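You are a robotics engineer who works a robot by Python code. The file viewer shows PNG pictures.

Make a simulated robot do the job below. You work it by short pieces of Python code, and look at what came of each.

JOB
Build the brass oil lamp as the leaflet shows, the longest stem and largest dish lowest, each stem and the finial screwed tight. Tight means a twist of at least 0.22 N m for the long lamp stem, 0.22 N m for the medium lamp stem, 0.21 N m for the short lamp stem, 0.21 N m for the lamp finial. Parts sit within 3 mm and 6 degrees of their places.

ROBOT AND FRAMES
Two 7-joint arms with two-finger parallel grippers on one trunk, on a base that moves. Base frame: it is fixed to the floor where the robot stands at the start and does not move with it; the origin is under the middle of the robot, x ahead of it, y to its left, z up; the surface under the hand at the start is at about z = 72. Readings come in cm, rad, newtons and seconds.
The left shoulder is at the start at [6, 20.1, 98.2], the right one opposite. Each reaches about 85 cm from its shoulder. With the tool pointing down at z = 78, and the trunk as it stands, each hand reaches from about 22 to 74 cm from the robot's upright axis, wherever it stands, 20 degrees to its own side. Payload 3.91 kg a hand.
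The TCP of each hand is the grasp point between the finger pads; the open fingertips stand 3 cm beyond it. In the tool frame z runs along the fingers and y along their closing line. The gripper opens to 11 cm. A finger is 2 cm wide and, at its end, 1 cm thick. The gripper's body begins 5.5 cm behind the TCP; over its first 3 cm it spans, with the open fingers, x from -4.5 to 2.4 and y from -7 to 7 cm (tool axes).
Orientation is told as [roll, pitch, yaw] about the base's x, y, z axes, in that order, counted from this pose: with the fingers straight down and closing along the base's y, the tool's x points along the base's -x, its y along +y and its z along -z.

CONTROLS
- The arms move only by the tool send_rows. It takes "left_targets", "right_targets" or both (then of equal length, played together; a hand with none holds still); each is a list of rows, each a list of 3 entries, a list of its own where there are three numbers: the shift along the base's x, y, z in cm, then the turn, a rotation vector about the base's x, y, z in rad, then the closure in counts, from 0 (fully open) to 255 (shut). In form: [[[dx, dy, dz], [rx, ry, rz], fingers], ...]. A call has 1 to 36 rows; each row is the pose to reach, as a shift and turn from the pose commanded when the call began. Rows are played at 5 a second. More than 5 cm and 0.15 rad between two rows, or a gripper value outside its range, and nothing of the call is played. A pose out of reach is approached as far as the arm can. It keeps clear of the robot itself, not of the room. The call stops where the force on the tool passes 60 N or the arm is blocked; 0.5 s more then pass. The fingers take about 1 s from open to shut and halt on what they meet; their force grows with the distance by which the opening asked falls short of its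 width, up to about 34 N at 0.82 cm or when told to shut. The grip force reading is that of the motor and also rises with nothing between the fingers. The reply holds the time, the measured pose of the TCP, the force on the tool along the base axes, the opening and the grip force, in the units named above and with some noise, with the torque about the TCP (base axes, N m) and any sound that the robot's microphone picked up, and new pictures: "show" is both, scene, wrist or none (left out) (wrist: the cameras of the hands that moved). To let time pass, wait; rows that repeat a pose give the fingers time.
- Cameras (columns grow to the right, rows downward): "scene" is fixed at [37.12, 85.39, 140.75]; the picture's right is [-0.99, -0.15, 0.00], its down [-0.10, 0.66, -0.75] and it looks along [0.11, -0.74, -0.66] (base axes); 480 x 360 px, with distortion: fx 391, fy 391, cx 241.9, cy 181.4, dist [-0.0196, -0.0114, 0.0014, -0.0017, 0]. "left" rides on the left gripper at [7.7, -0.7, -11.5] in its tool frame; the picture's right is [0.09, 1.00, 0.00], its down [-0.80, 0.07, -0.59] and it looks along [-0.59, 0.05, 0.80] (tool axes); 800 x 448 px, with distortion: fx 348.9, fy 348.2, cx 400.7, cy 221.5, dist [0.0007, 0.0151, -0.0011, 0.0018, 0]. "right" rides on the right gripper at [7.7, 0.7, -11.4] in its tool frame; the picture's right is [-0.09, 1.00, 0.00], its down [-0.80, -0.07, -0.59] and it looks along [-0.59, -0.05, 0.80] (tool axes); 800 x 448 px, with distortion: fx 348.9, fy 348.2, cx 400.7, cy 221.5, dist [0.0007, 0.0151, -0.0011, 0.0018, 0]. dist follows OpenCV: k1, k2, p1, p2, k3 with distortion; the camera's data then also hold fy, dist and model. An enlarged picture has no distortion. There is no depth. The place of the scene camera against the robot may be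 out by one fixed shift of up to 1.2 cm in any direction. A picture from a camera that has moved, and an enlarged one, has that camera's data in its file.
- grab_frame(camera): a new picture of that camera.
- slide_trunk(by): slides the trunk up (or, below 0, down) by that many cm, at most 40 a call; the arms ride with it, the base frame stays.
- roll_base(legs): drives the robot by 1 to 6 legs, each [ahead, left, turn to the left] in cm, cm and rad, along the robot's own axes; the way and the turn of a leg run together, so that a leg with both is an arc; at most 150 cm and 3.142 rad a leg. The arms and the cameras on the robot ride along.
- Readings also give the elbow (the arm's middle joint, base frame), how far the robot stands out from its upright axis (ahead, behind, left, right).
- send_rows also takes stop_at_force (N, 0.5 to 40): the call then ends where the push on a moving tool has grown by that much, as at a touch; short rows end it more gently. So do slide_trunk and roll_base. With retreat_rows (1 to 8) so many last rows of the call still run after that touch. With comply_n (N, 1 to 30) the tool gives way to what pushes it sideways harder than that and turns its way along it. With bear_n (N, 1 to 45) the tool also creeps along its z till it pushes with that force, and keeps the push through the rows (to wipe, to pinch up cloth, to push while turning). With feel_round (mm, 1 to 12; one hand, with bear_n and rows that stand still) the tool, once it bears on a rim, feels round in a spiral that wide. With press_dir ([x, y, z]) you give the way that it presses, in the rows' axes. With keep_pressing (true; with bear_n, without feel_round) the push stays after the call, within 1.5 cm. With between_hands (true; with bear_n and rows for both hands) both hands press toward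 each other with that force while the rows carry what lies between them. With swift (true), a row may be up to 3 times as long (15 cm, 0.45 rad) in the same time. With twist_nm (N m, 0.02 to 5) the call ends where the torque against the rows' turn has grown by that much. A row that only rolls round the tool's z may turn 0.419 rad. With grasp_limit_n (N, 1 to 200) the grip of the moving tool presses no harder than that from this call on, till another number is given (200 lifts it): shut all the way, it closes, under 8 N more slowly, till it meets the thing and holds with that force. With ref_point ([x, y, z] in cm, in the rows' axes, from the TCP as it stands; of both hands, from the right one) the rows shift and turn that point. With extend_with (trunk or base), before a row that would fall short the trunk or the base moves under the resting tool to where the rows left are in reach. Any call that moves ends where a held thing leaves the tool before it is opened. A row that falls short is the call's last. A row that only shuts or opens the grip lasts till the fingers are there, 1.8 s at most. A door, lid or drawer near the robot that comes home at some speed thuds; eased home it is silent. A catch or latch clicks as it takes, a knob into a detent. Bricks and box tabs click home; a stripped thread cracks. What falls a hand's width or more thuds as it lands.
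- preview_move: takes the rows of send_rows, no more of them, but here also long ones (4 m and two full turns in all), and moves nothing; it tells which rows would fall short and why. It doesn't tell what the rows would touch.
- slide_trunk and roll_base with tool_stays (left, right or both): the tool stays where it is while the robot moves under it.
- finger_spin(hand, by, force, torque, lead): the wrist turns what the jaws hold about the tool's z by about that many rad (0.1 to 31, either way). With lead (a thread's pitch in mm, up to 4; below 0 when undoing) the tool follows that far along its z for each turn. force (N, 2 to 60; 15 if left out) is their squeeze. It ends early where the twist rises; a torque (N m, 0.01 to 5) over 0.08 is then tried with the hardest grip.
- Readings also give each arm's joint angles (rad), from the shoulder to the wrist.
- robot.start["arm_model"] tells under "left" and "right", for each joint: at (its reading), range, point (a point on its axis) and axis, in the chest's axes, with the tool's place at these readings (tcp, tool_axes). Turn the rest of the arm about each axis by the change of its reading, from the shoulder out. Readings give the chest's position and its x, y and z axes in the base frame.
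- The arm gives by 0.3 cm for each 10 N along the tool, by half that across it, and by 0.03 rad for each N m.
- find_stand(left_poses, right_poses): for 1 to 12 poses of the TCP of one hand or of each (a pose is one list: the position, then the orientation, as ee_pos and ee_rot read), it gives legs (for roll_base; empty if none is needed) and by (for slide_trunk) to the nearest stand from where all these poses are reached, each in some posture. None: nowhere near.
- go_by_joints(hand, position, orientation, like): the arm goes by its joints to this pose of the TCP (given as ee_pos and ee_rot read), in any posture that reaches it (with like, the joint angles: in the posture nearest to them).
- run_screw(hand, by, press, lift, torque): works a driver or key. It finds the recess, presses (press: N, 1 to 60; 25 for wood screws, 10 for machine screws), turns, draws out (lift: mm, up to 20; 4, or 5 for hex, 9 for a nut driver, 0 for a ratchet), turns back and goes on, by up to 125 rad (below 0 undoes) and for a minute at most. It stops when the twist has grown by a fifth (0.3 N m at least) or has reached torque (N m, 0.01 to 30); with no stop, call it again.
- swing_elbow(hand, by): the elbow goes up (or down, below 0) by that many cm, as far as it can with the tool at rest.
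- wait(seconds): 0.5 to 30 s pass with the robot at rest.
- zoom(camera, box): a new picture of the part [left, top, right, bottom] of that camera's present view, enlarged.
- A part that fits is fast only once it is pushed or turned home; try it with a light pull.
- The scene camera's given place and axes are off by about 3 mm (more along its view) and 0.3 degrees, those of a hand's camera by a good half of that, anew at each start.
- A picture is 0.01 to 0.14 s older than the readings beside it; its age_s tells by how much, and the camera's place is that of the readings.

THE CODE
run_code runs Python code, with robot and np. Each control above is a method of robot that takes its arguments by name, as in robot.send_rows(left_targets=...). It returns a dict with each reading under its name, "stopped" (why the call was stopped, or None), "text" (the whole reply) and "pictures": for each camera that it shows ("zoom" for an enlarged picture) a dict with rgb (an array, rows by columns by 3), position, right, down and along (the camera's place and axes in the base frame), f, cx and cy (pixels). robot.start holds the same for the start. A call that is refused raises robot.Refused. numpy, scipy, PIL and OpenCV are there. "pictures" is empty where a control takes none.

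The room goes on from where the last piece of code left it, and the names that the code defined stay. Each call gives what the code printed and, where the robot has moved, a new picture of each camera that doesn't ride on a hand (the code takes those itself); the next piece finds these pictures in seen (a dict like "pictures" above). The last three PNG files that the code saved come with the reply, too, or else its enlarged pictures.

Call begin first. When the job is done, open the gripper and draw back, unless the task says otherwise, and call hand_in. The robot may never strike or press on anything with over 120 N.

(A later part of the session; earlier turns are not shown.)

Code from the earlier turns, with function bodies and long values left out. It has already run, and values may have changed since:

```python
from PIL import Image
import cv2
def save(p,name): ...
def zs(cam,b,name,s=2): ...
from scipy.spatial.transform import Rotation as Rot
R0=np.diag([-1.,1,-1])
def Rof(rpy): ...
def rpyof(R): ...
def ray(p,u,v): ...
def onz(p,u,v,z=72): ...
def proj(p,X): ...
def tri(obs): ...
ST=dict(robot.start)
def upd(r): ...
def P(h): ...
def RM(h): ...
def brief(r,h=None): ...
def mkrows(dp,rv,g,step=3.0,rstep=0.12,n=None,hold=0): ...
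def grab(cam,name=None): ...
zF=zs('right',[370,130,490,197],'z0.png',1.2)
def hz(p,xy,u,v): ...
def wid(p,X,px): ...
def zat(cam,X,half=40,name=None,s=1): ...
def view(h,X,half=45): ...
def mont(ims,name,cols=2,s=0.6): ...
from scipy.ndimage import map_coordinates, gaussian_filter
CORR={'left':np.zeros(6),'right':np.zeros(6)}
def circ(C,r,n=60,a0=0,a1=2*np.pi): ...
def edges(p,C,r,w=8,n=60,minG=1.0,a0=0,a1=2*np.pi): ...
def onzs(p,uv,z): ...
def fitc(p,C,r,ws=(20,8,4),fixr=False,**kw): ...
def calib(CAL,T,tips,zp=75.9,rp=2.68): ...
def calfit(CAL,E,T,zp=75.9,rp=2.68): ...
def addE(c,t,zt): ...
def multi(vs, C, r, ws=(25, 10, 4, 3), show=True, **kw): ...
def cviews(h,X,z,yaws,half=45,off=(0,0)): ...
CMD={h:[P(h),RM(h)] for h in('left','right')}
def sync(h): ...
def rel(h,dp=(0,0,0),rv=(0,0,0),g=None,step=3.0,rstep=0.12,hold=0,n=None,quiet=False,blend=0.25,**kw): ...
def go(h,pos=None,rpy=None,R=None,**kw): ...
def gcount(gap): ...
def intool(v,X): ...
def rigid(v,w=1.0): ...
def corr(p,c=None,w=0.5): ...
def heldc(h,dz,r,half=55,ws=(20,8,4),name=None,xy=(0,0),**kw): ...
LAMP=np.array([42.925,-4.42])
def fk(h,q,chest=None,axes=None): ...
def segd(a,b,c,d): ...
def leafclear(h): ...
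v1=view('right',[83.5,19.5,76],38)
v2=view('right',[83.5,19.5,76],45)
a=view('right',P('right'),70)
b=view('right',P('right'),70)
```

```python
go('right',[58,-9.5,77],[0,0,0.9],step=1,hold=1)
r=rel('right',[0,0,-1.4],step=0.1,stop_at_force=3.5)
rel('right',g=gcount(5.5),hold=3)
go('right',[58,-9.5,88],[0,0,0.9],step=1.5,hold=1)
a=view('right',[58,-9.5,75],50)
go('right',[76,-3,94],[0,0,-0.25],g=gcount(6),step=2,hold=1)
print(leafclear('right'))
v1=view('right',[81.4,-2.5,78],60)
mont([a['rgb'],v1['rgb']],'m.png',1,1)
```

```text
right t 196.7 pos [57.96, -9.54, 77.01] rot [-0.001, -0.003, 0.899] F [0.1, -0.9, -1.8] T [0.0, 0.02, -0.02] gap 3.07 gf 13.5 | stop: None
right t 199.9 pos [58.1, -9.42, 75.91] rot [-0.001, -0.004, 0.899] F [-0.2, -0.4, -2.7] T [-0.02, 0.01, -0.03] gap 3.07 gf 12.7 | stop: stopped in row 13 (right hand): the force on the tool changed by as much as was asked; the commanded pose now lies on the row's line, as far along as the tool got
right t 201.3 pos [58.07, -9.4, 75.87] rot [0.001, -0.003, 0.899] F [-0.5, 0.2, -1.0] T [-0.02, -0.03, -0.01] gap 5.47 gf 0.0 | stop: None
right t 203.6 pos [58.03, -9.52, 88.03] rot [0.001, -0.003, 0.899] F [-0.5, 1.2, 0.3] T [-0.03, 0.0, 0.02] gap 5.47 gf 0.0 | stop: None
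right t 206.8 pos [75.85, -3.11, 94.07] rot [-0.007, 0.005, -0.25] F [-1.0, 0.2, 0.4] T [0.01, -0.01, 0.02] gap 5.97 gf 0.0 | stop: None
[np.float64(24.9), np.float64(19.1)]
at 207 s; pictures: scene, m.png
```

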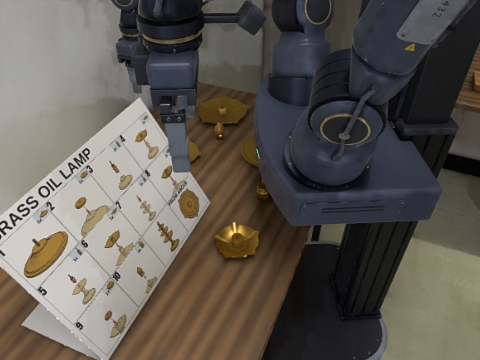

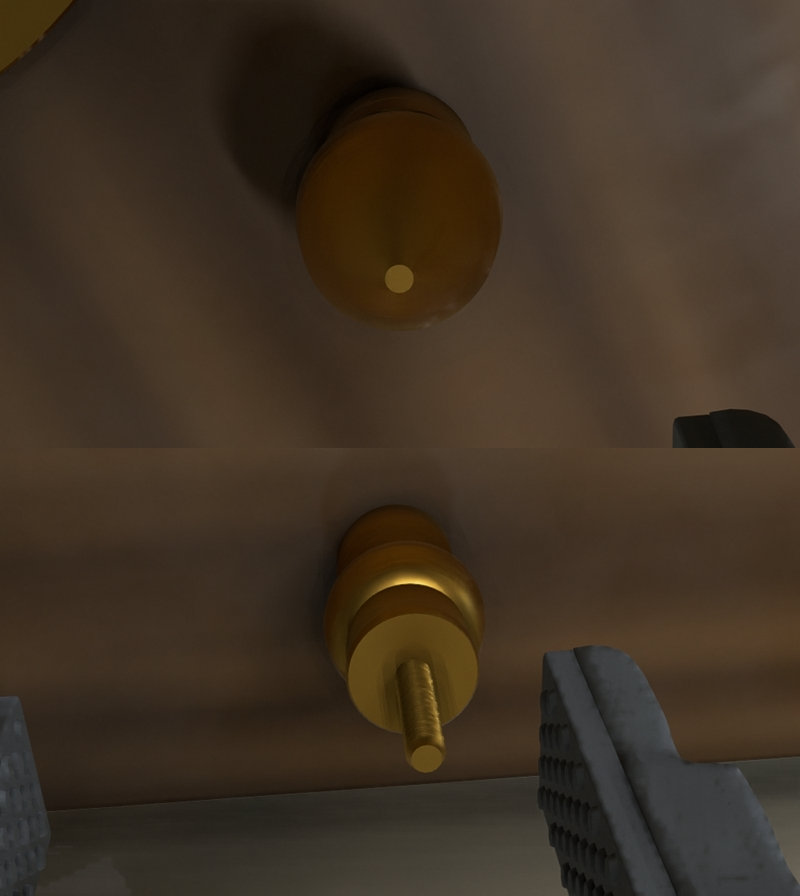

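```python
q=corr(v1)
e=onz(q,394,505-448,72); d=e[:2]-q['position'][:2]; c=e[:2]+d/np.linalg.norm(d)*1.55; print(c)
print(hz(q,c,413,673-448),hz(q,c,426,758-448))
go('right',[72,-8,92],[0,0,0.3],step=2,hold=1)
v2=view('right',[81.4,-2.5,78],60)
X=hz(q,c,413,673-448)
sC=multi([v1,v2],X,1.5,ws=(15,8,4,3))
```

```text
[81.253 -1.952]
[81.22  -2.204 78.642] [81.217 -2.226 82.546]
right t 208.4 pos [72.01, -7.94, 92.02] rot [0.002, 0.007, 0.299] F [-0.1, -0.8, -0.1] T [-0.02, 0.01, 0.01] gap 5.97 gf 0.1 | stop: None
  [81.27  -2.23  78.642] 1.44 0.005 56
  [81.315 -1.975 78.642] 1.427 0.0069 59
joint [80.952 -2.174 79.232  1.398] 0.0268
at 208 s; pictures: scene, m.png
```

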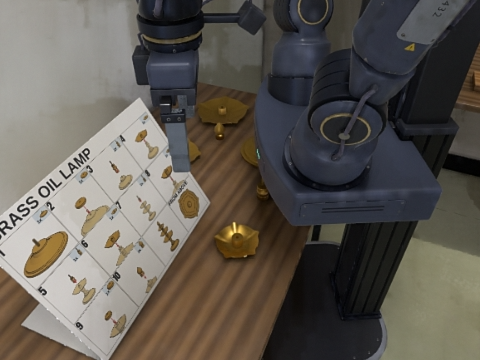

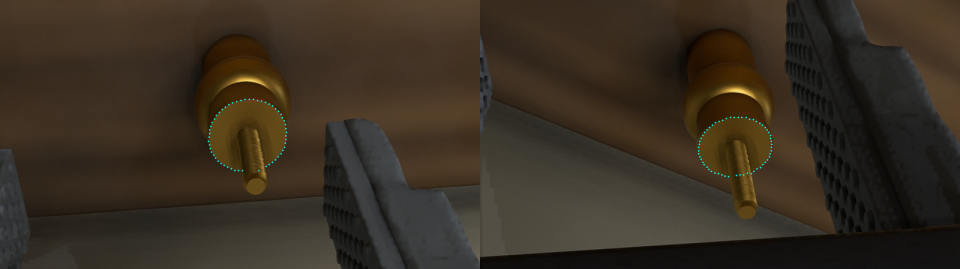

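```python
c=np.array([81.1,-2.17])
for v,(u,w),px in ((v2,(417,167),147),(v1,(405,172),160)):
    X=hz(corr(v),c,u,w); print(X,wid(corr(v),X,px))
Rt=Rot.from_euler('z',-0.25).as_matrix()@Rot.from_euler('y',-0.15).as_matrix()@R0
print(Rt[:,2])
G=np.array([c[0],c[1],76.0])-Rt[:,2]*2.0
go('right',G+[0,0,10.5],R=Rt,step=1.5,g=gcount(6.5),hold=1)
a=view('right',[c[0],c[1],79],70)
go('right',G+[0,0,3],R=Rt,step=0.8,stop_at_force=4,hold=1)
b=view('right',[c[0],c[1],79],80)
mont([a['rgb'],b['rgb']],'m.png',1,1)
```

```text
[81.    -1.955 75.709] 3.6836127002735095
[81.1   -2.169 75.974] 3.7917825469762643
[ 0.145 -0.037 -0.989]
right t 210.4 pos [80.68, -2.05, 88.38] rot [0.002, -0.149, -0.252] F [0.7, 0.0, -0.6] T [0.01, -0.03, 0.01] gap 6.51 gf 0.1 | stop: None
right t 214.1 pos [80.79, -2.1, 81.15] rot [0.002, -0.149, -0.25] F [1.1, 0.3, 0.2] T [0.0, -0.03, 0.03] gap 6.51 gf 0.0 | stop: None
at 214 s; pictures: scene, m.png
```

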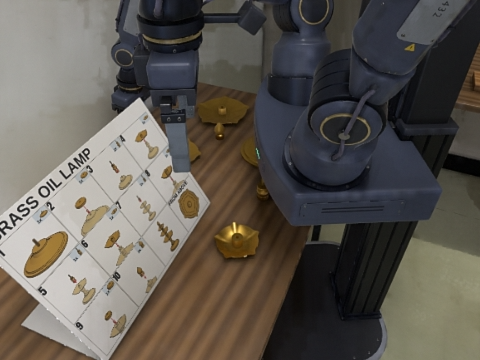

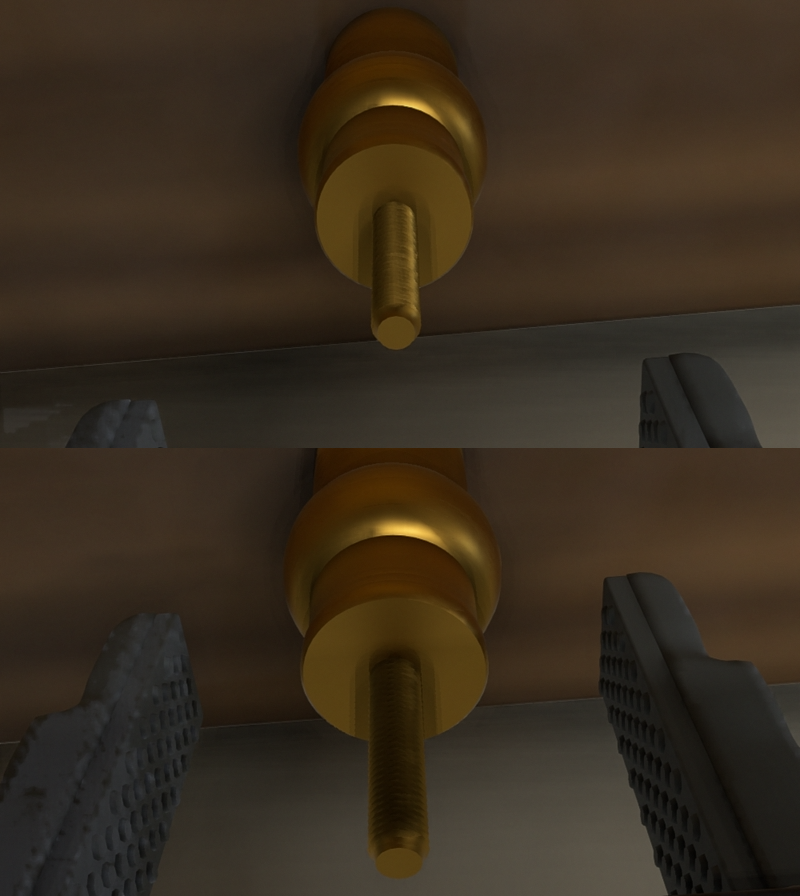

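```python
print(tri([(corr(a),396,332),(corr(b),399,863-448),(corr(v1),426,310),(corr(v2),(747-480)/.6,212/.6)]))
sC=multi([v1,v2,a,b],[81.1,-2.17,79],1.42,ws=(15,8,4,3),show=False)
G=np.array([sC[0],sC[1],75.85])-Rt[:,2]*2.0
go('right',G,R=Rt,step=0.4,stop_at_force=3,hold=1)
rel('right',g=255,hold=4,grasp_limit_n=25)
a=view('right',P('right'),80)
rel('right',[0,0,1],step=0.25,hold=3)
b=view('right',P('right'),80)
mont([a['rgb'],b['rgb']],'m.png',1,1)
```

```text
(array([80.903, -2.165, 83.031]), [0.033, 0.014, 0.049, 0.017])
  [81.102 -2.208 79.   ] 1.42 0.005 56
  [81.074 -2.085 79.   ] 1.406 0.0087 59
  [81.02 -2.21 79.  ] 1.417 0.0056 59
  [81.121 -2.214 79.   ] 1.429 0.008 54
joint [80.931 -2.17  79.245  1.398] 0.0199
right t 216.1 pos [80.76, -2.03, 77.93] rot [0.002, -0.149, -0.25] F [-0.1, 0.0, -1.1] T [0.0, 0.03, 0.0] gap 6.51 gf 0.1 | stop: None
right t 218.5 pos [80.5, -2.16, 77.81] rot [0.002, -0.147, -0.248] F [0.3, 2.0, 1.5] T [0.08, 0.0, -0.01] gap 3.71 gf 20.5 | stop: None
right t 220.0 pos [80.58, -2.19, 78.67] rot [0.001, -0.144, -0.249] F [-0.5, 0.0, -4.7] T [0.0, 0.0, -0.05] gap 3.7 gf 21.1 | stop: None
at 220 s; pictures: scene, m.png
```

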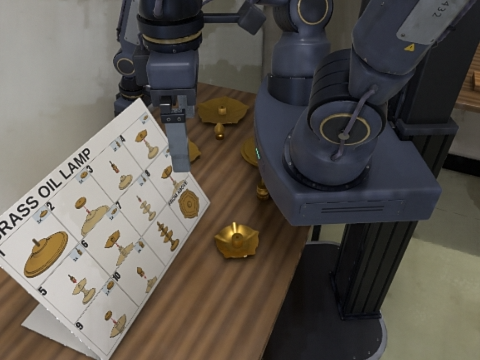

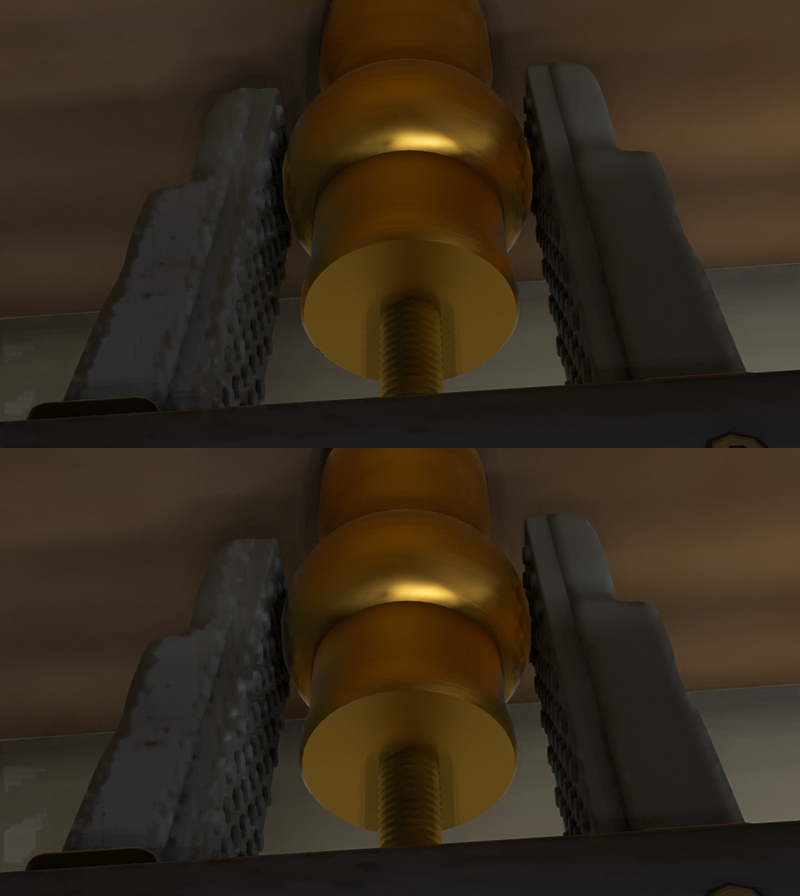

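```python
go('right',[80,-2.5,85],R=Rt,step=1.2,quiet=True)
go('right',[74,-12,85],R=Rt,step=1.5,quiet=True)
go('right',[67,-14,85],R=Rt,step=1.5,hold=1)
grab('right','r.png')
go('right',[67,-14,78.8],R=Rt,step=0.8,hold=1,stop_at_force=4)
r=rel('right',[0,0,-1.4],step=0.1,stop_at_force=5)
b=view('right',P('right'),80); save(b,'z0.png')
```

```text
right t 225.3 pos [67.2, -14.08, 85.26] rot [-0.003, -0.153, -0.247] F [-0.3, 0.4, -4.9] T [0.01, 0.02, 0.0] gap 3.7 gf 20.0 | stop: None
right t 228.2 pos [66.84, -13.95, 78.67] rot [-0.003, -0.153, -0.247] F [-0.1, -0.6, -5.0] T [0.01, 0.05, -0.01] gap 3.7 gf 20.4 | stop: None
right t 231.1 pos [66.89, -14.03, 77.93] rot [-0.003, -0.155, -0.247] F [0.2, 0.0, -5.5] T [0.03, 0.01, 0.01] gap 3.7 gf 20.2 | stop: stopped in row 12 (right hand): the force on the tool changed by as much as was asked; the commanded pose now lies on the row's line, as far along as the tool got
at 231 s; pictures: scene, r.png, z0.png
```

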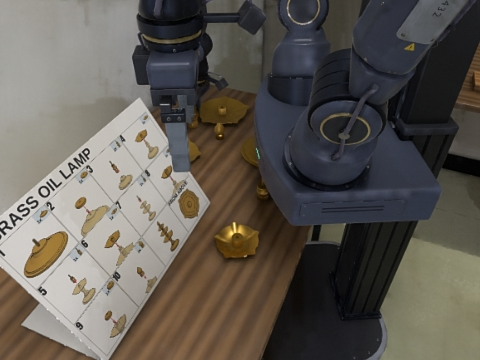

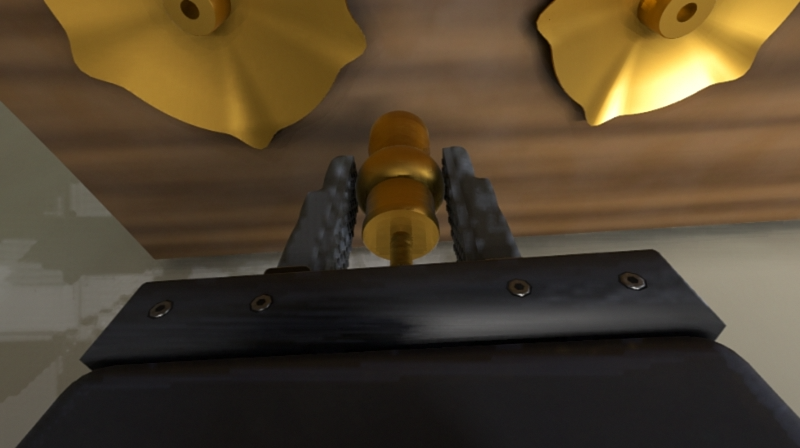

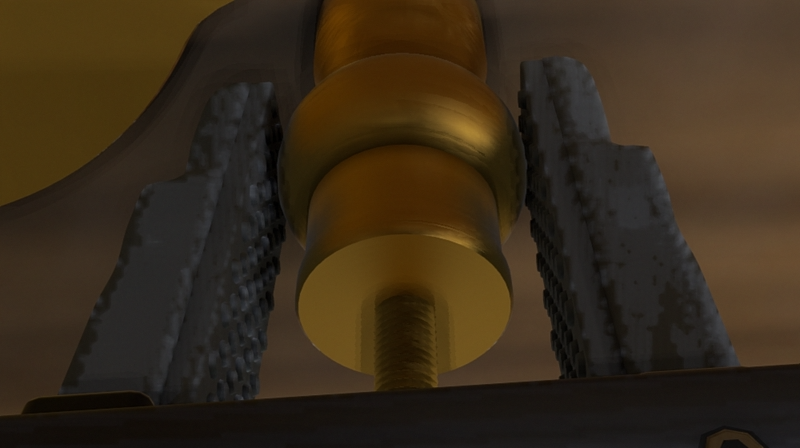

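```python
rel('right',[0,0,-0.12],hold=3)
rel('right',g=gcount(6.5),hold=3)
rel('right',[-0.3,0,11],step=1.2,hold=1)
a=view('right',[67.2,-14,78],70); save(a,'z0.png')
go('right',[66,-10,102],[0,0,0.2],quiet=True)
r=upd(robot.roll_base(legs=[[0,0,-0.2],[-22,-3,0]])); brief(r); print(r['robot x, y, heading'])
sync('left');sync('right')
```

```text
right t 231.9 pos [66.94, -14.08, 77.91] rot [-0.002, -0.155, -0.247] F [0.5, 0.4, -1.7] T [0.01, -0.02, -0.02] gap 3.7 gf 20.0 | stop: None
right t 233.3 pos [66.93, -14.04, 77.93] rot [-0.003, -0.155, -0.247] F [-0.2, -0.2, 0.0] T [-0.01, -0.02, -0.04] gap 6.52 gf 0.0 | stop: None
right t 235.8 pos [66.6, -14.0, 88.79] rot [-0.003, -0.153, -0.247] F [-0.2, -0.1, 0.1] T [0.06, 0.0, 0.05] gap 6.52 gf 0.1 | stop: None
left t 239.9 pos [35.36, 36.17, 112.96] rot [-0.003, -0.003, -0.001] F [0.0, -0.2, -0.3] T [-0.02, 0.02, -0.01] gap 10.97 gf 0.1 | stop: None
right t 239.9 pos [39.44, -20.27, 101.84] rot [0.006, 0.006, -0.01] F [1.1, 0.5, -0.5] T [-0.02, -0.01, -0.03] gap 6.52 gf 0.0 | stop: None
[5.55, 7.91, -0.002]
at 240 s; pictures: scene, z0.png
```

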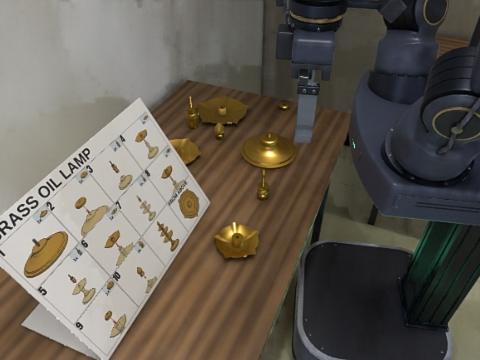

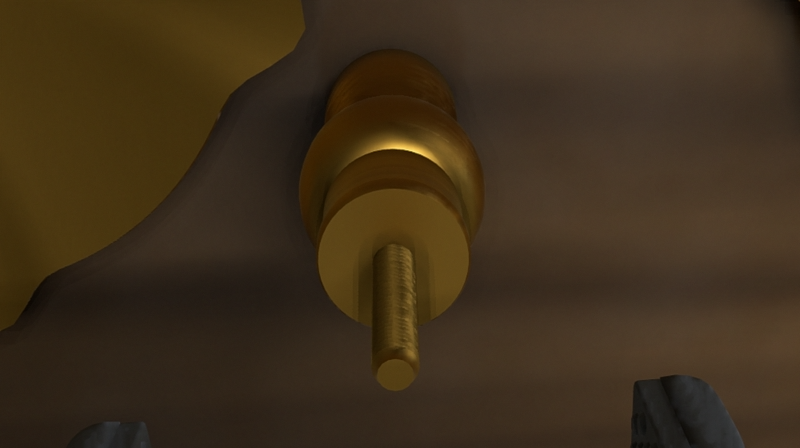

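```python
go('right',[LAMP[0],LAMP[1],90],[0,0,0],g=gcount(6.5),quiet=True)
vs=cviews('right',[LAMP[0],LAMP[1],77.8],86,[0,-1.3,-2.4,1.2,2.2],55)
s1=multi(vs,[LAMP[0],LAMP[1],78.67],0.305,ws=(10,5,3))
s2=multi(vs,[LAMP[0],LAMP[1],76.9],2.70,ws=(12,5,3),show=False)
print(ST['right_joint angles'])
```

```text
[42.901 -4.489 78.67 ] 0.36 0.012 42
  [42.832 -4.476 78.67 ] 0.304 0.006 60
  [42.944 -4.465 78.67 ] 0.294 0.002 57
  [42.995 -4.39  78.67 ] 0.298 0.0029 60
  [42.923 -4.411 78.67 ] 0.299 0.0028 60
joint [42.923 -4.445 78.683  0.312] 0.0386
  [42.999 -4.515 76.9  ] 2.724 0.0022 60
  [42.889 -4.527 76.9  ] 2.743 0.0032 59
  [42.911 -4.493 76.9  ] 2.738 0.0036 52
  [42.967 -4.277 76.9  ] 2.734 0.0032 52
  [42.899 -4.301 76.9  ] 2.739 0.0038 54
joint [42.943 -4.423 77.14   2.705] 0.0459
[-1.168, 1.733, -1.426, 2.103, 1.587, 1.251, 3.011]
at 251 s; pictures: scene, m.png
```

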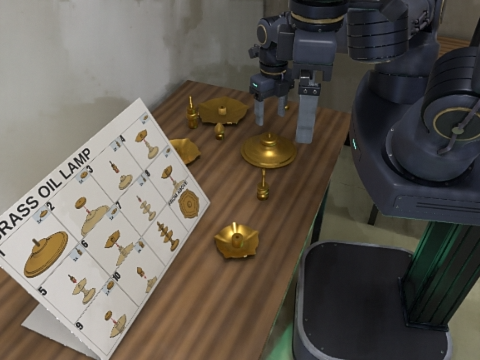

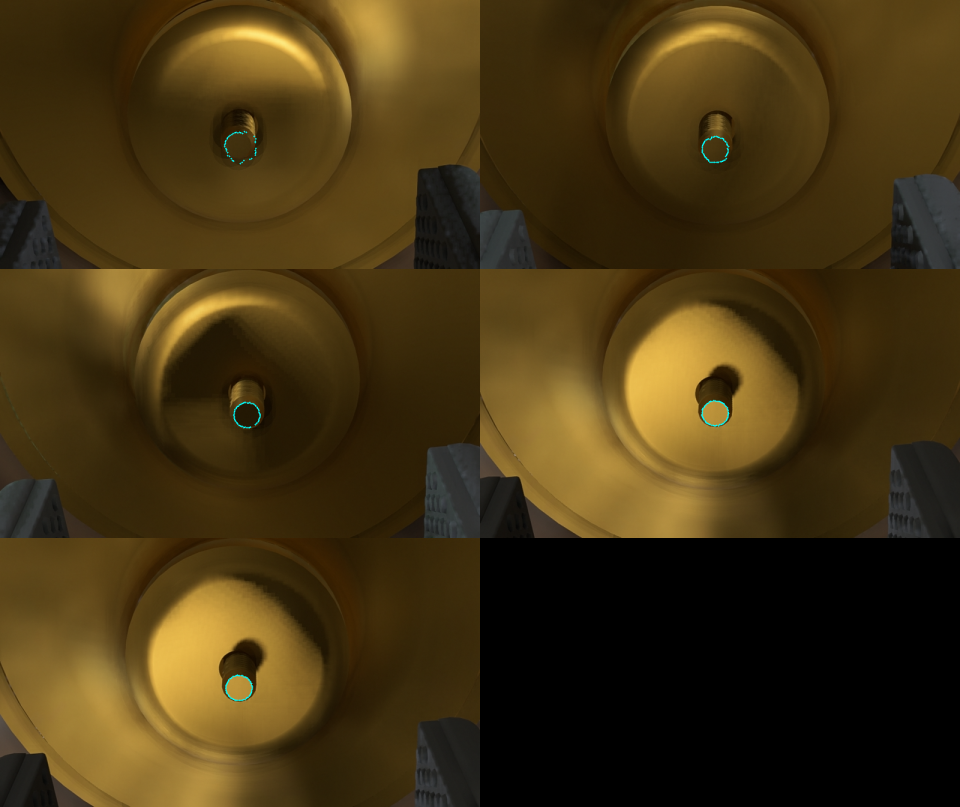

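```python
go('right',[50,-8,92],[0,0,1.0],quiet=True,rstep=0.14)
vs=cviews('right',[67.2,-14.1,80],89,[1.0,-1.2,0],60)
s3=multi(vs,[67.2,-14.1,79.1],1.41,ws=(20,8,4,3))
s4=multi(vs,[s3[0],s3[1],82.95],0.305,ws=(8,4,3),show=False)
```

```text
Traceback (most recent call last):
  File "code46", line 3, in <module>
    s3=multi(vs,[67.2,-14.1,79.1],1.41,ws=(20,8,4,3))
  File "code18", line 5, in multi
    q=corr(v); C1,r1,e,m=fitc(q,C,r,ws=ws,**kw); Es.append((q,e)); print(' ',C1,round(r1,3),round(m,4),len(e))
                         ~~~~^^^^^^^^^^^^^^^^^^
  File "code12", line 31, in fitc
    e=edges(p,C,r,w,**kw); X=onzs(p,e,C[2])
                             ~~~~^^^^^^^^^^
  File "code12", line 25, in onzs
    x=(uv[:,0]-p['cx'])/p['f'];y=(uv[:,1]-p['cy'])/p['f']
       ~~^^^^^
IndexError: too many indices for array: array is 1-dimensional, but 2 were indexed
at 259 s; pictures: scene, 370_zoom.png, 374_zoom.png, 378_zoom.png
```

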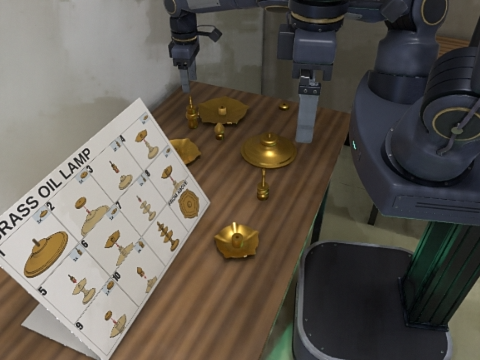

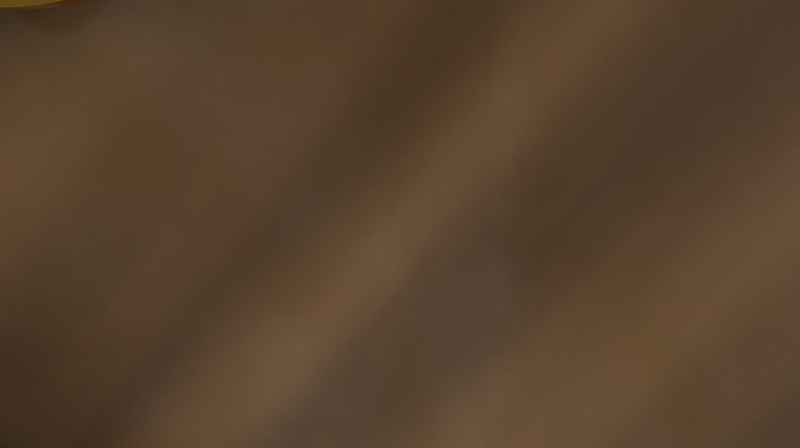

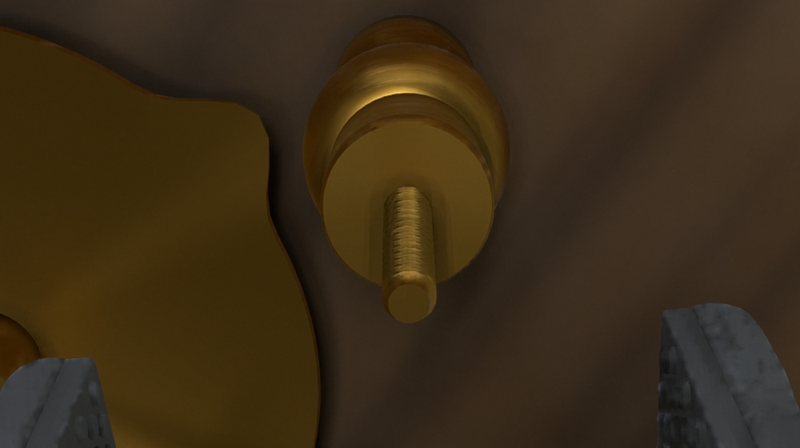

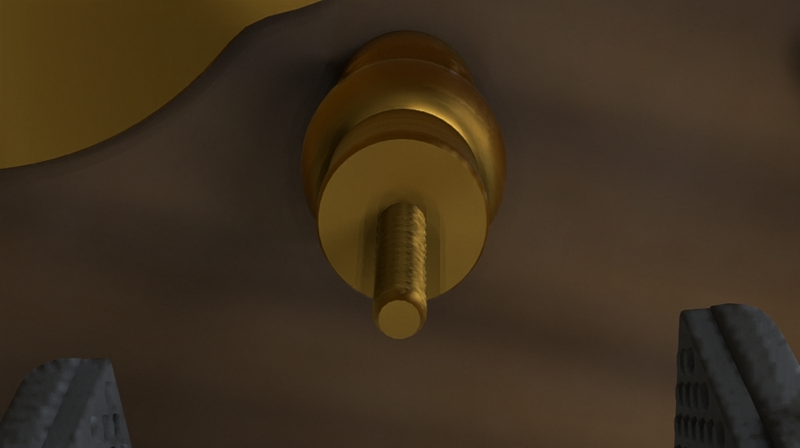

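```python
for v in vs: print(v['tcp'],rpyof(v['R']))
r=upd(robot.wait(seconds=0.5)); print(r['text'])
zs('scene',[150,70,350,220],'z0.png',2);
```

```text
[43.07 -4.44 86.21] [-0.009 -0.002  2.354]
[ 67.08 -14.15  89.05] [-0.007 -0.002 -1.2  ]
[ 67.09 -14.04  89.04] [-0.01   0.005  0.002]
time: 259.1
left_ee_pos: [35.38, 36.23, 112.86]
left_ee_rot: [-0.003, -0.005, -0.001]
left_force: [0.2, -0.3, 0.1]
left_mean force: [0.08, -0.18, -0.07]
left_torque: [0.02, -0.01, 0.03]
left_finger_gap: 10.97
left_gripper_force: 0.0
left_joint angles: [-0.269, -0.19, -0.216, 2.065, -0.405, 1.3, 0.175]
left_elbow: [5.49, 41.2, 141.75]
right_ee_pos: [67.09, -14.04, 89.05]
right_ee_rot: [-0.01, 0.005, 0.0]
right_force: [-0.8, 0.1, -0.2]
right_mean force: [-0.15, 0.31, -0.08]
right_torque: [0.01, 0.01, -0.02]
right_finger_gap: 6.52
right_gripper_force: 0.0
right_joint angles: [-0.476, 1.508, -1.436, 1.093, 1.143, 1.285, -0.546]
right_elbow: [41.2, 1.63, 118.43]
trunk travel left (down, up): [-55.5, 3.5]
robot x, y, heading: [5.55, 7.9, -0.002]
stands out: [66.9, 28.7, 39.9, 29.5]
chest position: [5.71, 8.25, 111.12]
chest axes: [[1.0, -0.0015, -0.0018], [0.0015, 1.0, -0.0006], [0.0018, 0.0006, 1.0]]
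at 259 s; pictures: scene, z0.png
```

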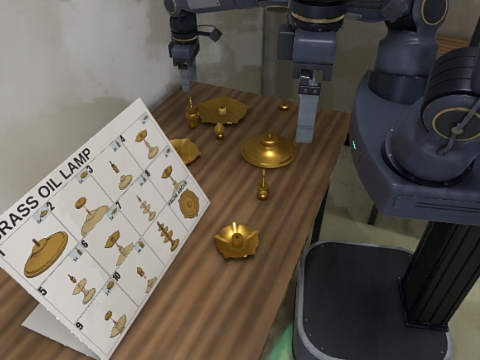

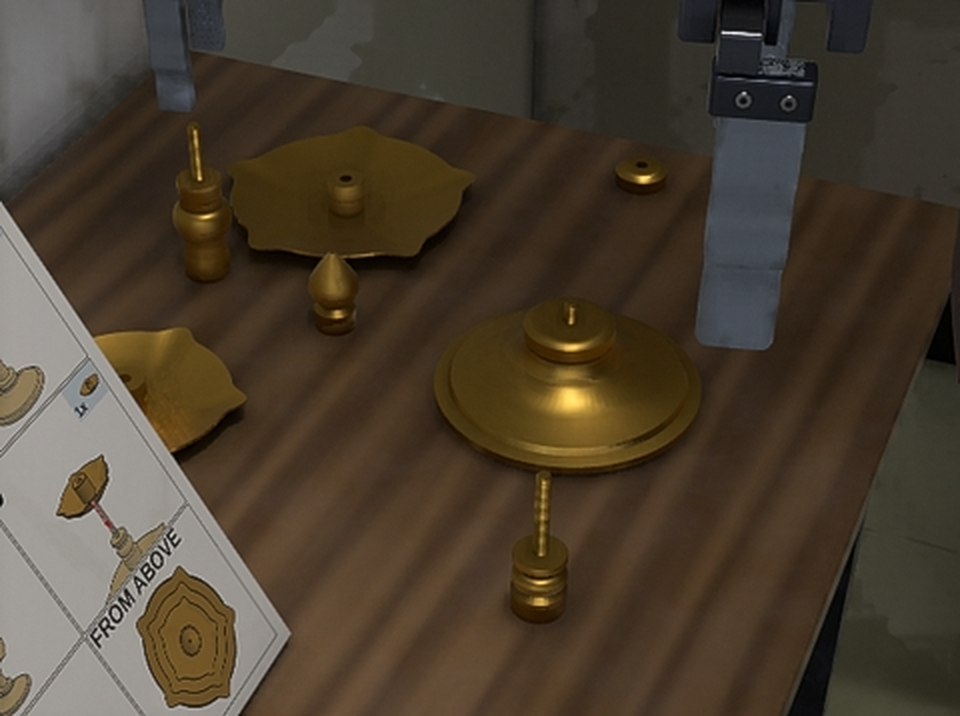

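```python
def go(h,pos=None,rpy=None,R=None,**kw):
    dp=np.zeros(3) if pos is None else np.array(pos,float)-CMD[h][0]
    if rpy is not None: R=Rof(rpy)
    rv=np.zeros(3) if R is None else Rot.from_matrix(R@CMD[h][1].T).as_rotvec()
    j7=ST[h+'_joint angles'][6]; z=CMD[h][1][:,2]; roll=float(rv@z)   # j7 grows with a turn about the tool's z
    if abs(j7+roll)>2.95 and abs(roll)>0.05 and abs(j7+roll)>abs(j7):
        alt=roll-2*np.pi*np.sign(roll)
        if abs(j7+alt)>2.95: raise RuntimeError(f'wrist limit j7={j7} roll={roll}')
        rel(h,(0,0,0),z*alt/2,rstep=0.3,quiet=True); return go(h,pos,R=R,**kw)
    r=rel(h,dp,rv,**kw)
    if pos is not None and not r['stopped'] and np.linalg.norm(P(h)-np.array(pos))>0.6: print('!! fell short',P(h),pos,r['text'].splitlines()[-1])
    return r
go('right',[60,-15,101],[0,0,0])
r=upd(robot.go_by_joints(hand='right',position=[54,-20,104],orientation=[0,0,0],like=[-0.45,0.4,-0.2,1.6,-0.3,1.0,0.35])); sync('right'); brief(r,'right'); print(r['right_joint angles'],r['right_elbow'])
```

```text
right t 260.6 pos [59.88, -15.05, 101.11] rot [-0.004, 0.002, -0.002] F [-0.3, 0.3, 0.5] T [0.0, -0.03, 0.02] gap 6.52 gf 0.1 | stop: None
right t 263.2 pos [53.96, -20.06, 104.0] rot [-0.006, 0.004, -0.001] F [0.0, -0.4, 0.5] T [0.01, -0.01, 0.02] gap 6.52 gf 0.2 | stop: None
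[-0.14, 0.475, -0.284, 1.606, -0.258, 1.052, 0.014] [26.75, -20.27, 140.18]
at 263 s; pictures: scene
```

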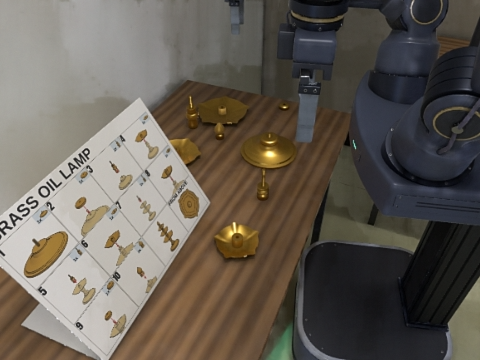

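```python
JS={'right':1,'left':-1}
def go(h,pos=None,rpy=None,R=None,**kw):
    dp=np.zeros(3) if pos is None else np.array(pos,float)-CMD[h][0]
    if rpy is not None: R=Rof(rpy)
    rv=np.zeros(3) if R is None else Rot.from_matrix(R@CMD[h][1].T).as_rotvec()
    j7=JS[h]*ST[h+'_joint angles'][6]; z=CMD[h][1][:,2]; roll=float(rv@z)
    if abs(j7+roll)>2.95 and abs(roll)>0.05 and abs(j7+roll)>abs(j7):
        alt=roll-2*np.pi*np.sign(roll)
        if abs(j7+alt)>2.95: raise RuntimeError(f'wrist limit j7={j7} roll={roll}')
        rel(h,(0,0,0),z*alt/2,rstep=0.3,quiet=True); return go(h,pos,R=R,**kw)
    r=rel(h,dp,rv,**kw)
    if pos is not None and not r['stopped'] and np.linalg.norm(P(h)-np.array(pos))>0.6: print('!! fell short',P(h),pos,r['text'].splitlines()[-1])
    return r
go('right',[66,-14,94],[0,0,0],quiet=True)
vs=cviews('right',[67.2,-14.1,80],89,[-1.2,0,1.1,2.3],60)
print(ST['right_joint angles'])
s3=multi(vs,[67.2,-14.1,79.1],1.41,ws=(20,8,4,3))
s4=multi(vs,[s3[0],s3[1],82.95],0.305,ws=(8,4,3),show=False)
```

```text
[0.159, 1.072, 0.23, 1.093, -0.642, 1.07, -2.011]
  [ 67.497 -14.166  79.1  ] 1.4 0.0039 54
  [ 67.268 -14.188  79.1  ] 1.571 0.0147 27
  [ 67.569 -14.114  79.1  ] 1.397 0.0034 55
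  [ 67.583 -14.075  79.1  ] 1.399 0.0024 57
joint [ 67.539 -14.118  79.128   1.4  ] 0.0331
  [ 67.501 -14.08   82.95 ] 0.336 0.0103 51
  [ 67.467 -14.149  82.95 ] 0.297 0.0032 60
  [ 67.556 -14.139  82.95 ] 0.295 0.0026 56
  [ 67.6   -14.097  82.95 ] 0.298 0.0029 60
joint [ 67.546 -14.11   82.867   0.309] 0.0318
at 274 s; pictures: scene, m.png
```

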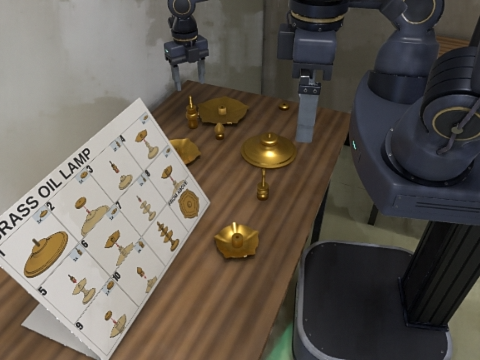

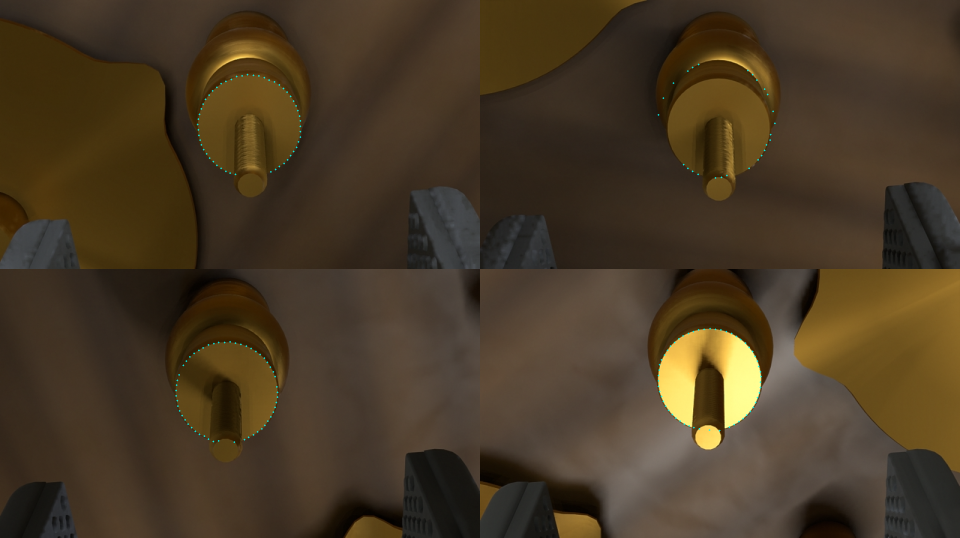

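```python
c=np.array([67.54,-14.115])
go('right',[c[0],c[1],87],[0,0,0.8],g=gcount(5.2),hold=1,quiet=True)
go('right',[c[0],c[1],81.5],[0,0,0.8],step=1,hold=2,stop_at_force=3)
th=view('right',[c[0],c[1],80.8],38); save(th,'z1.png')
zz_=np.arange(79.4,82.6,0.005); q=corr(th); d=q['position'][:2]-c; d/=np.linalg.norm(d)
im=th['rgb'].astype(float).sum(2)
for a_ in (-0.5,0,0.5):
    e=np.array([d[0]*np.cos(a_)-d[1]*np.sin(a_),d[0]*np.sin(a_)+d[1]*np.cos(a_)])*0.39
    uv=proj(q,np.c_[np.tile(c+e,(len(zz_),1)),zz_]); s=map_coordinates(im,[uv[:,1],uv[:,0]],order=1); s=s-gaussian_filter(s,30)
    F=abs(np.fft.rfft(s*np.hanning(len(s)),8192)); fr=np.fft.rfftfreq(8192,0.005); m=(fr>4)&(fr<20); print('pitch mm',10/fr[m][F[m].argmax()])
go('right',[c[0],c[1],77.9],[0,0,0.8],step=0.5,hold=2,stop_at_force=3)
t=heldc('right',P('right')[2]-79.1,1.40,70,ws=(12,6,3))
rel('right',g=255,hold=4,grasp_limit_n=200)
t=heldc('right',P('right')[2]-79.1,1.40,70,ws=(12,6,3),name='z0.png')
```

```text
right t 279.9 pos [67.49, -14.24, 81.49] rot [0.001, -0.001, 0.798] F [0.1, -0.4, 0.1] T [-0.01, -0.02, -0.05] gap 5.19 gf 0.0 | stop: None
pitch mm 1.2525993883792048
pitch mm 1.2564417177914111
pitch mm 1.2564417177914111
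right t 282.0 pos [67.47, -14.05, 77.93] rot [0.001, -0.001, 0.798] F [0.8, 0.4, 0.1] T [0.0, -0.02, 0.01] gap 5.19 gf 0.1 | stop: None
held [-0.066 -0.089 -1.17 ] 1.409 0.0029
right t 283.6 pos [67.46, -14.07, 77.95] rot [0.003, 0.001, 0.798] F [0.6, 0.4, -0.3] T [0.02, -0.02, 0.02] gap 3.7 gf 34.1 | stop: None
held [-0.084 -0.048 -1.15 ] 1.409 0.0022
at 284 s; pictures: scene, z1.png, z0.png
```

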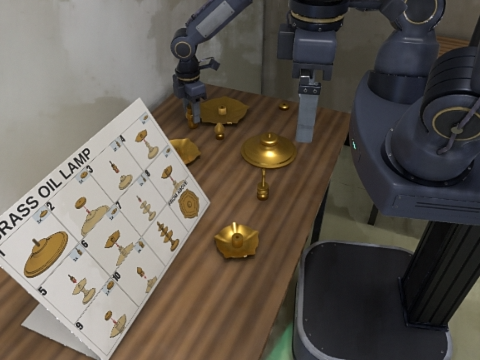

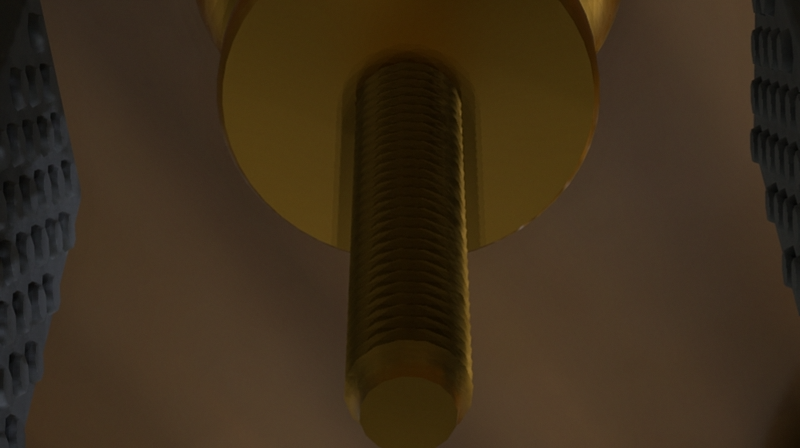

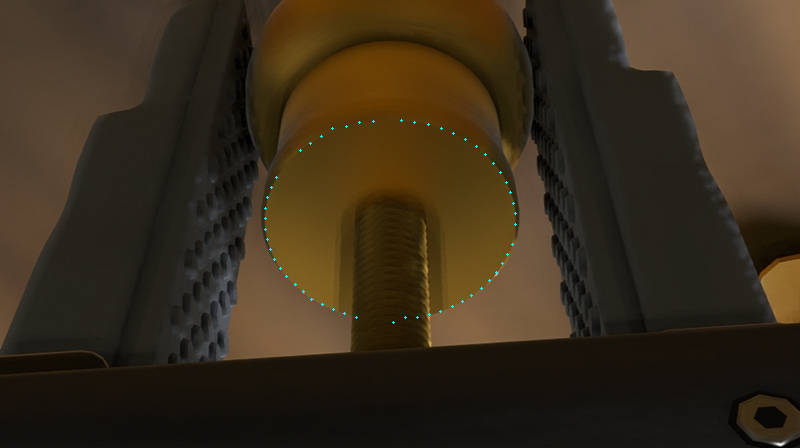

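```python
rel('right',[0,0,2],step=0.5,quiet=True)
go('right',[67,-14,90],step=1.5,quiet=True)
go('left',[26,44,110],[0,0,0],quiet=True)
LAMP=np.array([42.925,-4.435])
off=np.array([-0.07,-0.02,0])
def over(h,xy,z,yaw,off,**kw):
    R=Rof([0,0,yaw]); o=R@off
    return go(h,[xy[0]-o[0],xy[1]-o[1],z],R=R,**kw)
over('right',LAMP,89,2.4,off,step=2,hold=1)
print(ST['right_joint angles'])
over('right',LAMP,85.2,2.4,off,step=0.8,hold=3,stop_at_force=4)
t=heldc('right',-1.15,1.40,70,ws=(12,6,3))
a=view('right',[LAMP[0],LAMP[1],79],60); save(a,'z0.png')
zz=zs('scene',[245,110,295,160],'z1.png',2)
```

```text
right t 291.3 pos [42.85, -4.21, 89.04] rot [-0.002, -0.001, 2.399] F [-0.3, -0.4, -4.6] T [0.0, 0.02, 0.01] gap 3.7 gf 34.3 | stop: None
[-0.096, 0.719, 0.134, 2.108, -0.88, 0.572, -1.393]
right t 293.6 pos [43.03, -4.55, 85.2] rot [0.0, -0.002, 2.403] F [0.6, -0.2, -4.8] T [0.01, -0.02, 0.01] gap 3.7 gf 34.0 | stop: None
held [-0.086 -0.042 -1.15 ] 1.417 0.0036
at 294 s; pictures: scene, z0.png, z1.png
```

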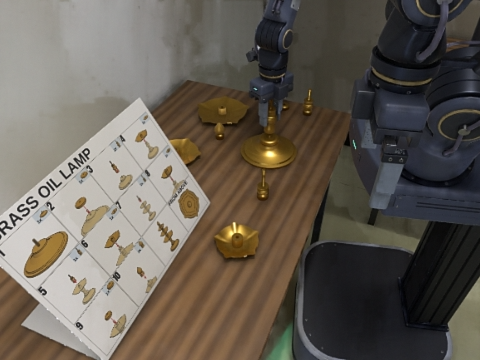

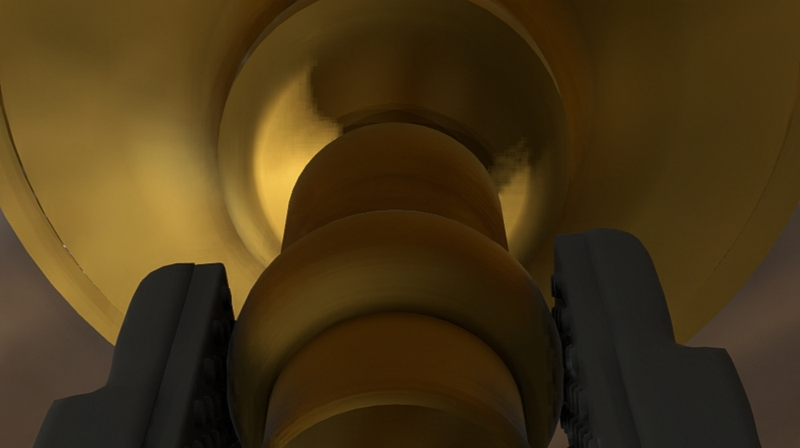

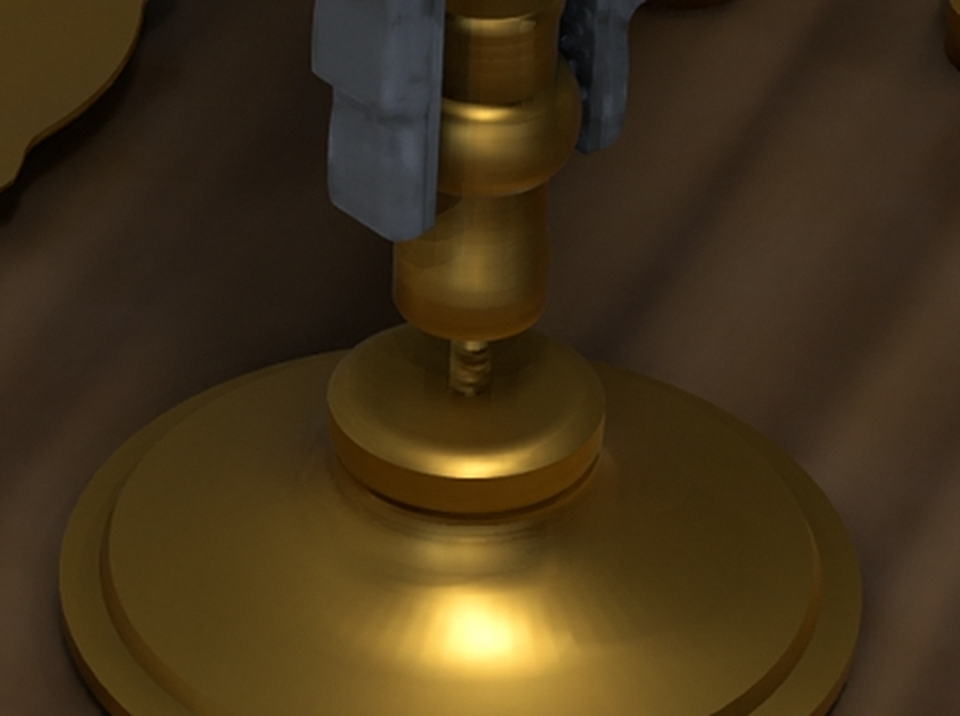

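```python
def relto(h,X,r,half=60,ws=(10,5,3),name=None,**kw):
    v=view(h,X,half); C,r1,e,m=fitc(corr(v,w=1),X,r,ws=ws,**kw)
    if name:
        im=v['rgb'].copy()
        for a in e: cv2.circle(im,tuple(np.round(a).astype(int)),1,(0,255,255),-1)
        Image.fromarray(im).save(name)
    t=intool(v,C); print('in tool',t,'r',round(r1,3),round(m,4),len(e)); return t
relto('right',[LAMP[0],LAMP[1],76.9],2.72,70,name='z0.png')
over('right',LAMP,85.1,3.6,off,rstep=0.2,hold=3)
print(ST['right_joint angles'])
relto('right',[LAMP[0],LAMP[1],76.9],2.72,70,name='z1.png')
r=rel('right',[0,0,-1.2],step=0.06,stop_at_force=5)
```

```text
in tool [-0.223 -0.094  8.3  ] r 2.738 0.0053 44
right t 295.5 pos [42.98, -4.48, 85.06] rot [-0.002, -0.007, -2.681] F [0.1, 0.6, -4.0] T [-0.05, 0.0, 0.0] gap 3.7 gf 33.5 | stop: None
[0.079, 0.86, 0.286, 2.084, -1.176, 0.618, -2.375]
in tool [-0.142 -0.078  8.161] r 2.734 0.004 45
right t 299.9 pos [43.05, -4.56, 83.78] rot [-0.002, -0.007, -2.683] F [0.4, -0.2, -4.9] T [0.02, 0.01, -0.01] gap 3.7 gf 34.3 | stop: None
at 300 s; pictures: scene, z0.png, z1.png
```

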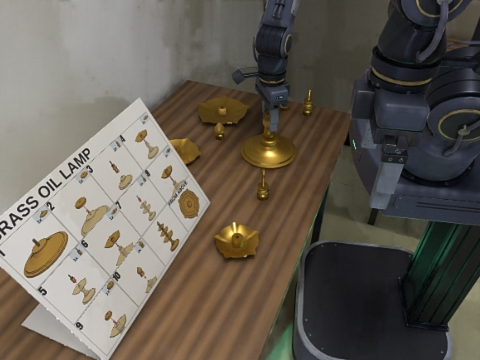

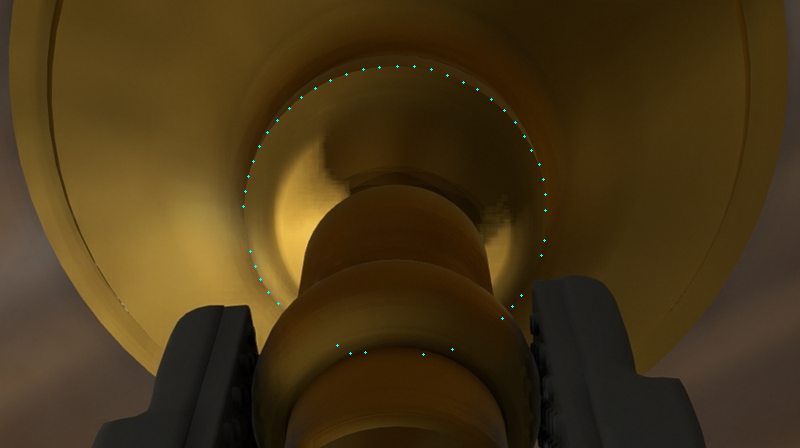

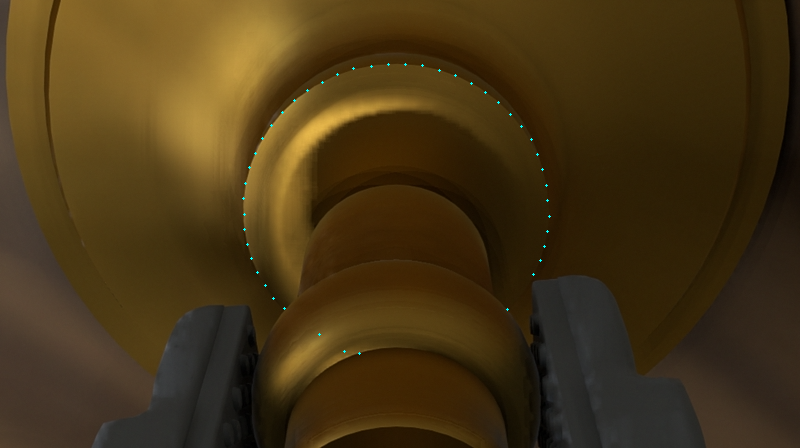

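```python
r=rel('right',[0,0,-0.7],step=0.05,stop_at_force=5)
zz=zs('scene',[250,120,290,160],'z1.png',2)
t=heldc('right',-1.15,1.40,70,ws=(12,6,3))
```

```text
right t 301.6 pos [42.91, -4.5, 83.67] rot [-0.002, -0.007, -2.683] F [-0.7, -0.3, -6.4] T [-0.02, 0.02, 0.01] gap 3.7 gf 34.1 | stop: stopped in row 6 (right hand): the force on the tool changed by as much as was asked; the commanded pose now lies on the row's line, as far along as the tool got
held [-0.095 -0.06  -1.149] 1.408 0.0021
at 302 s; pictures: scene, z1.png
```

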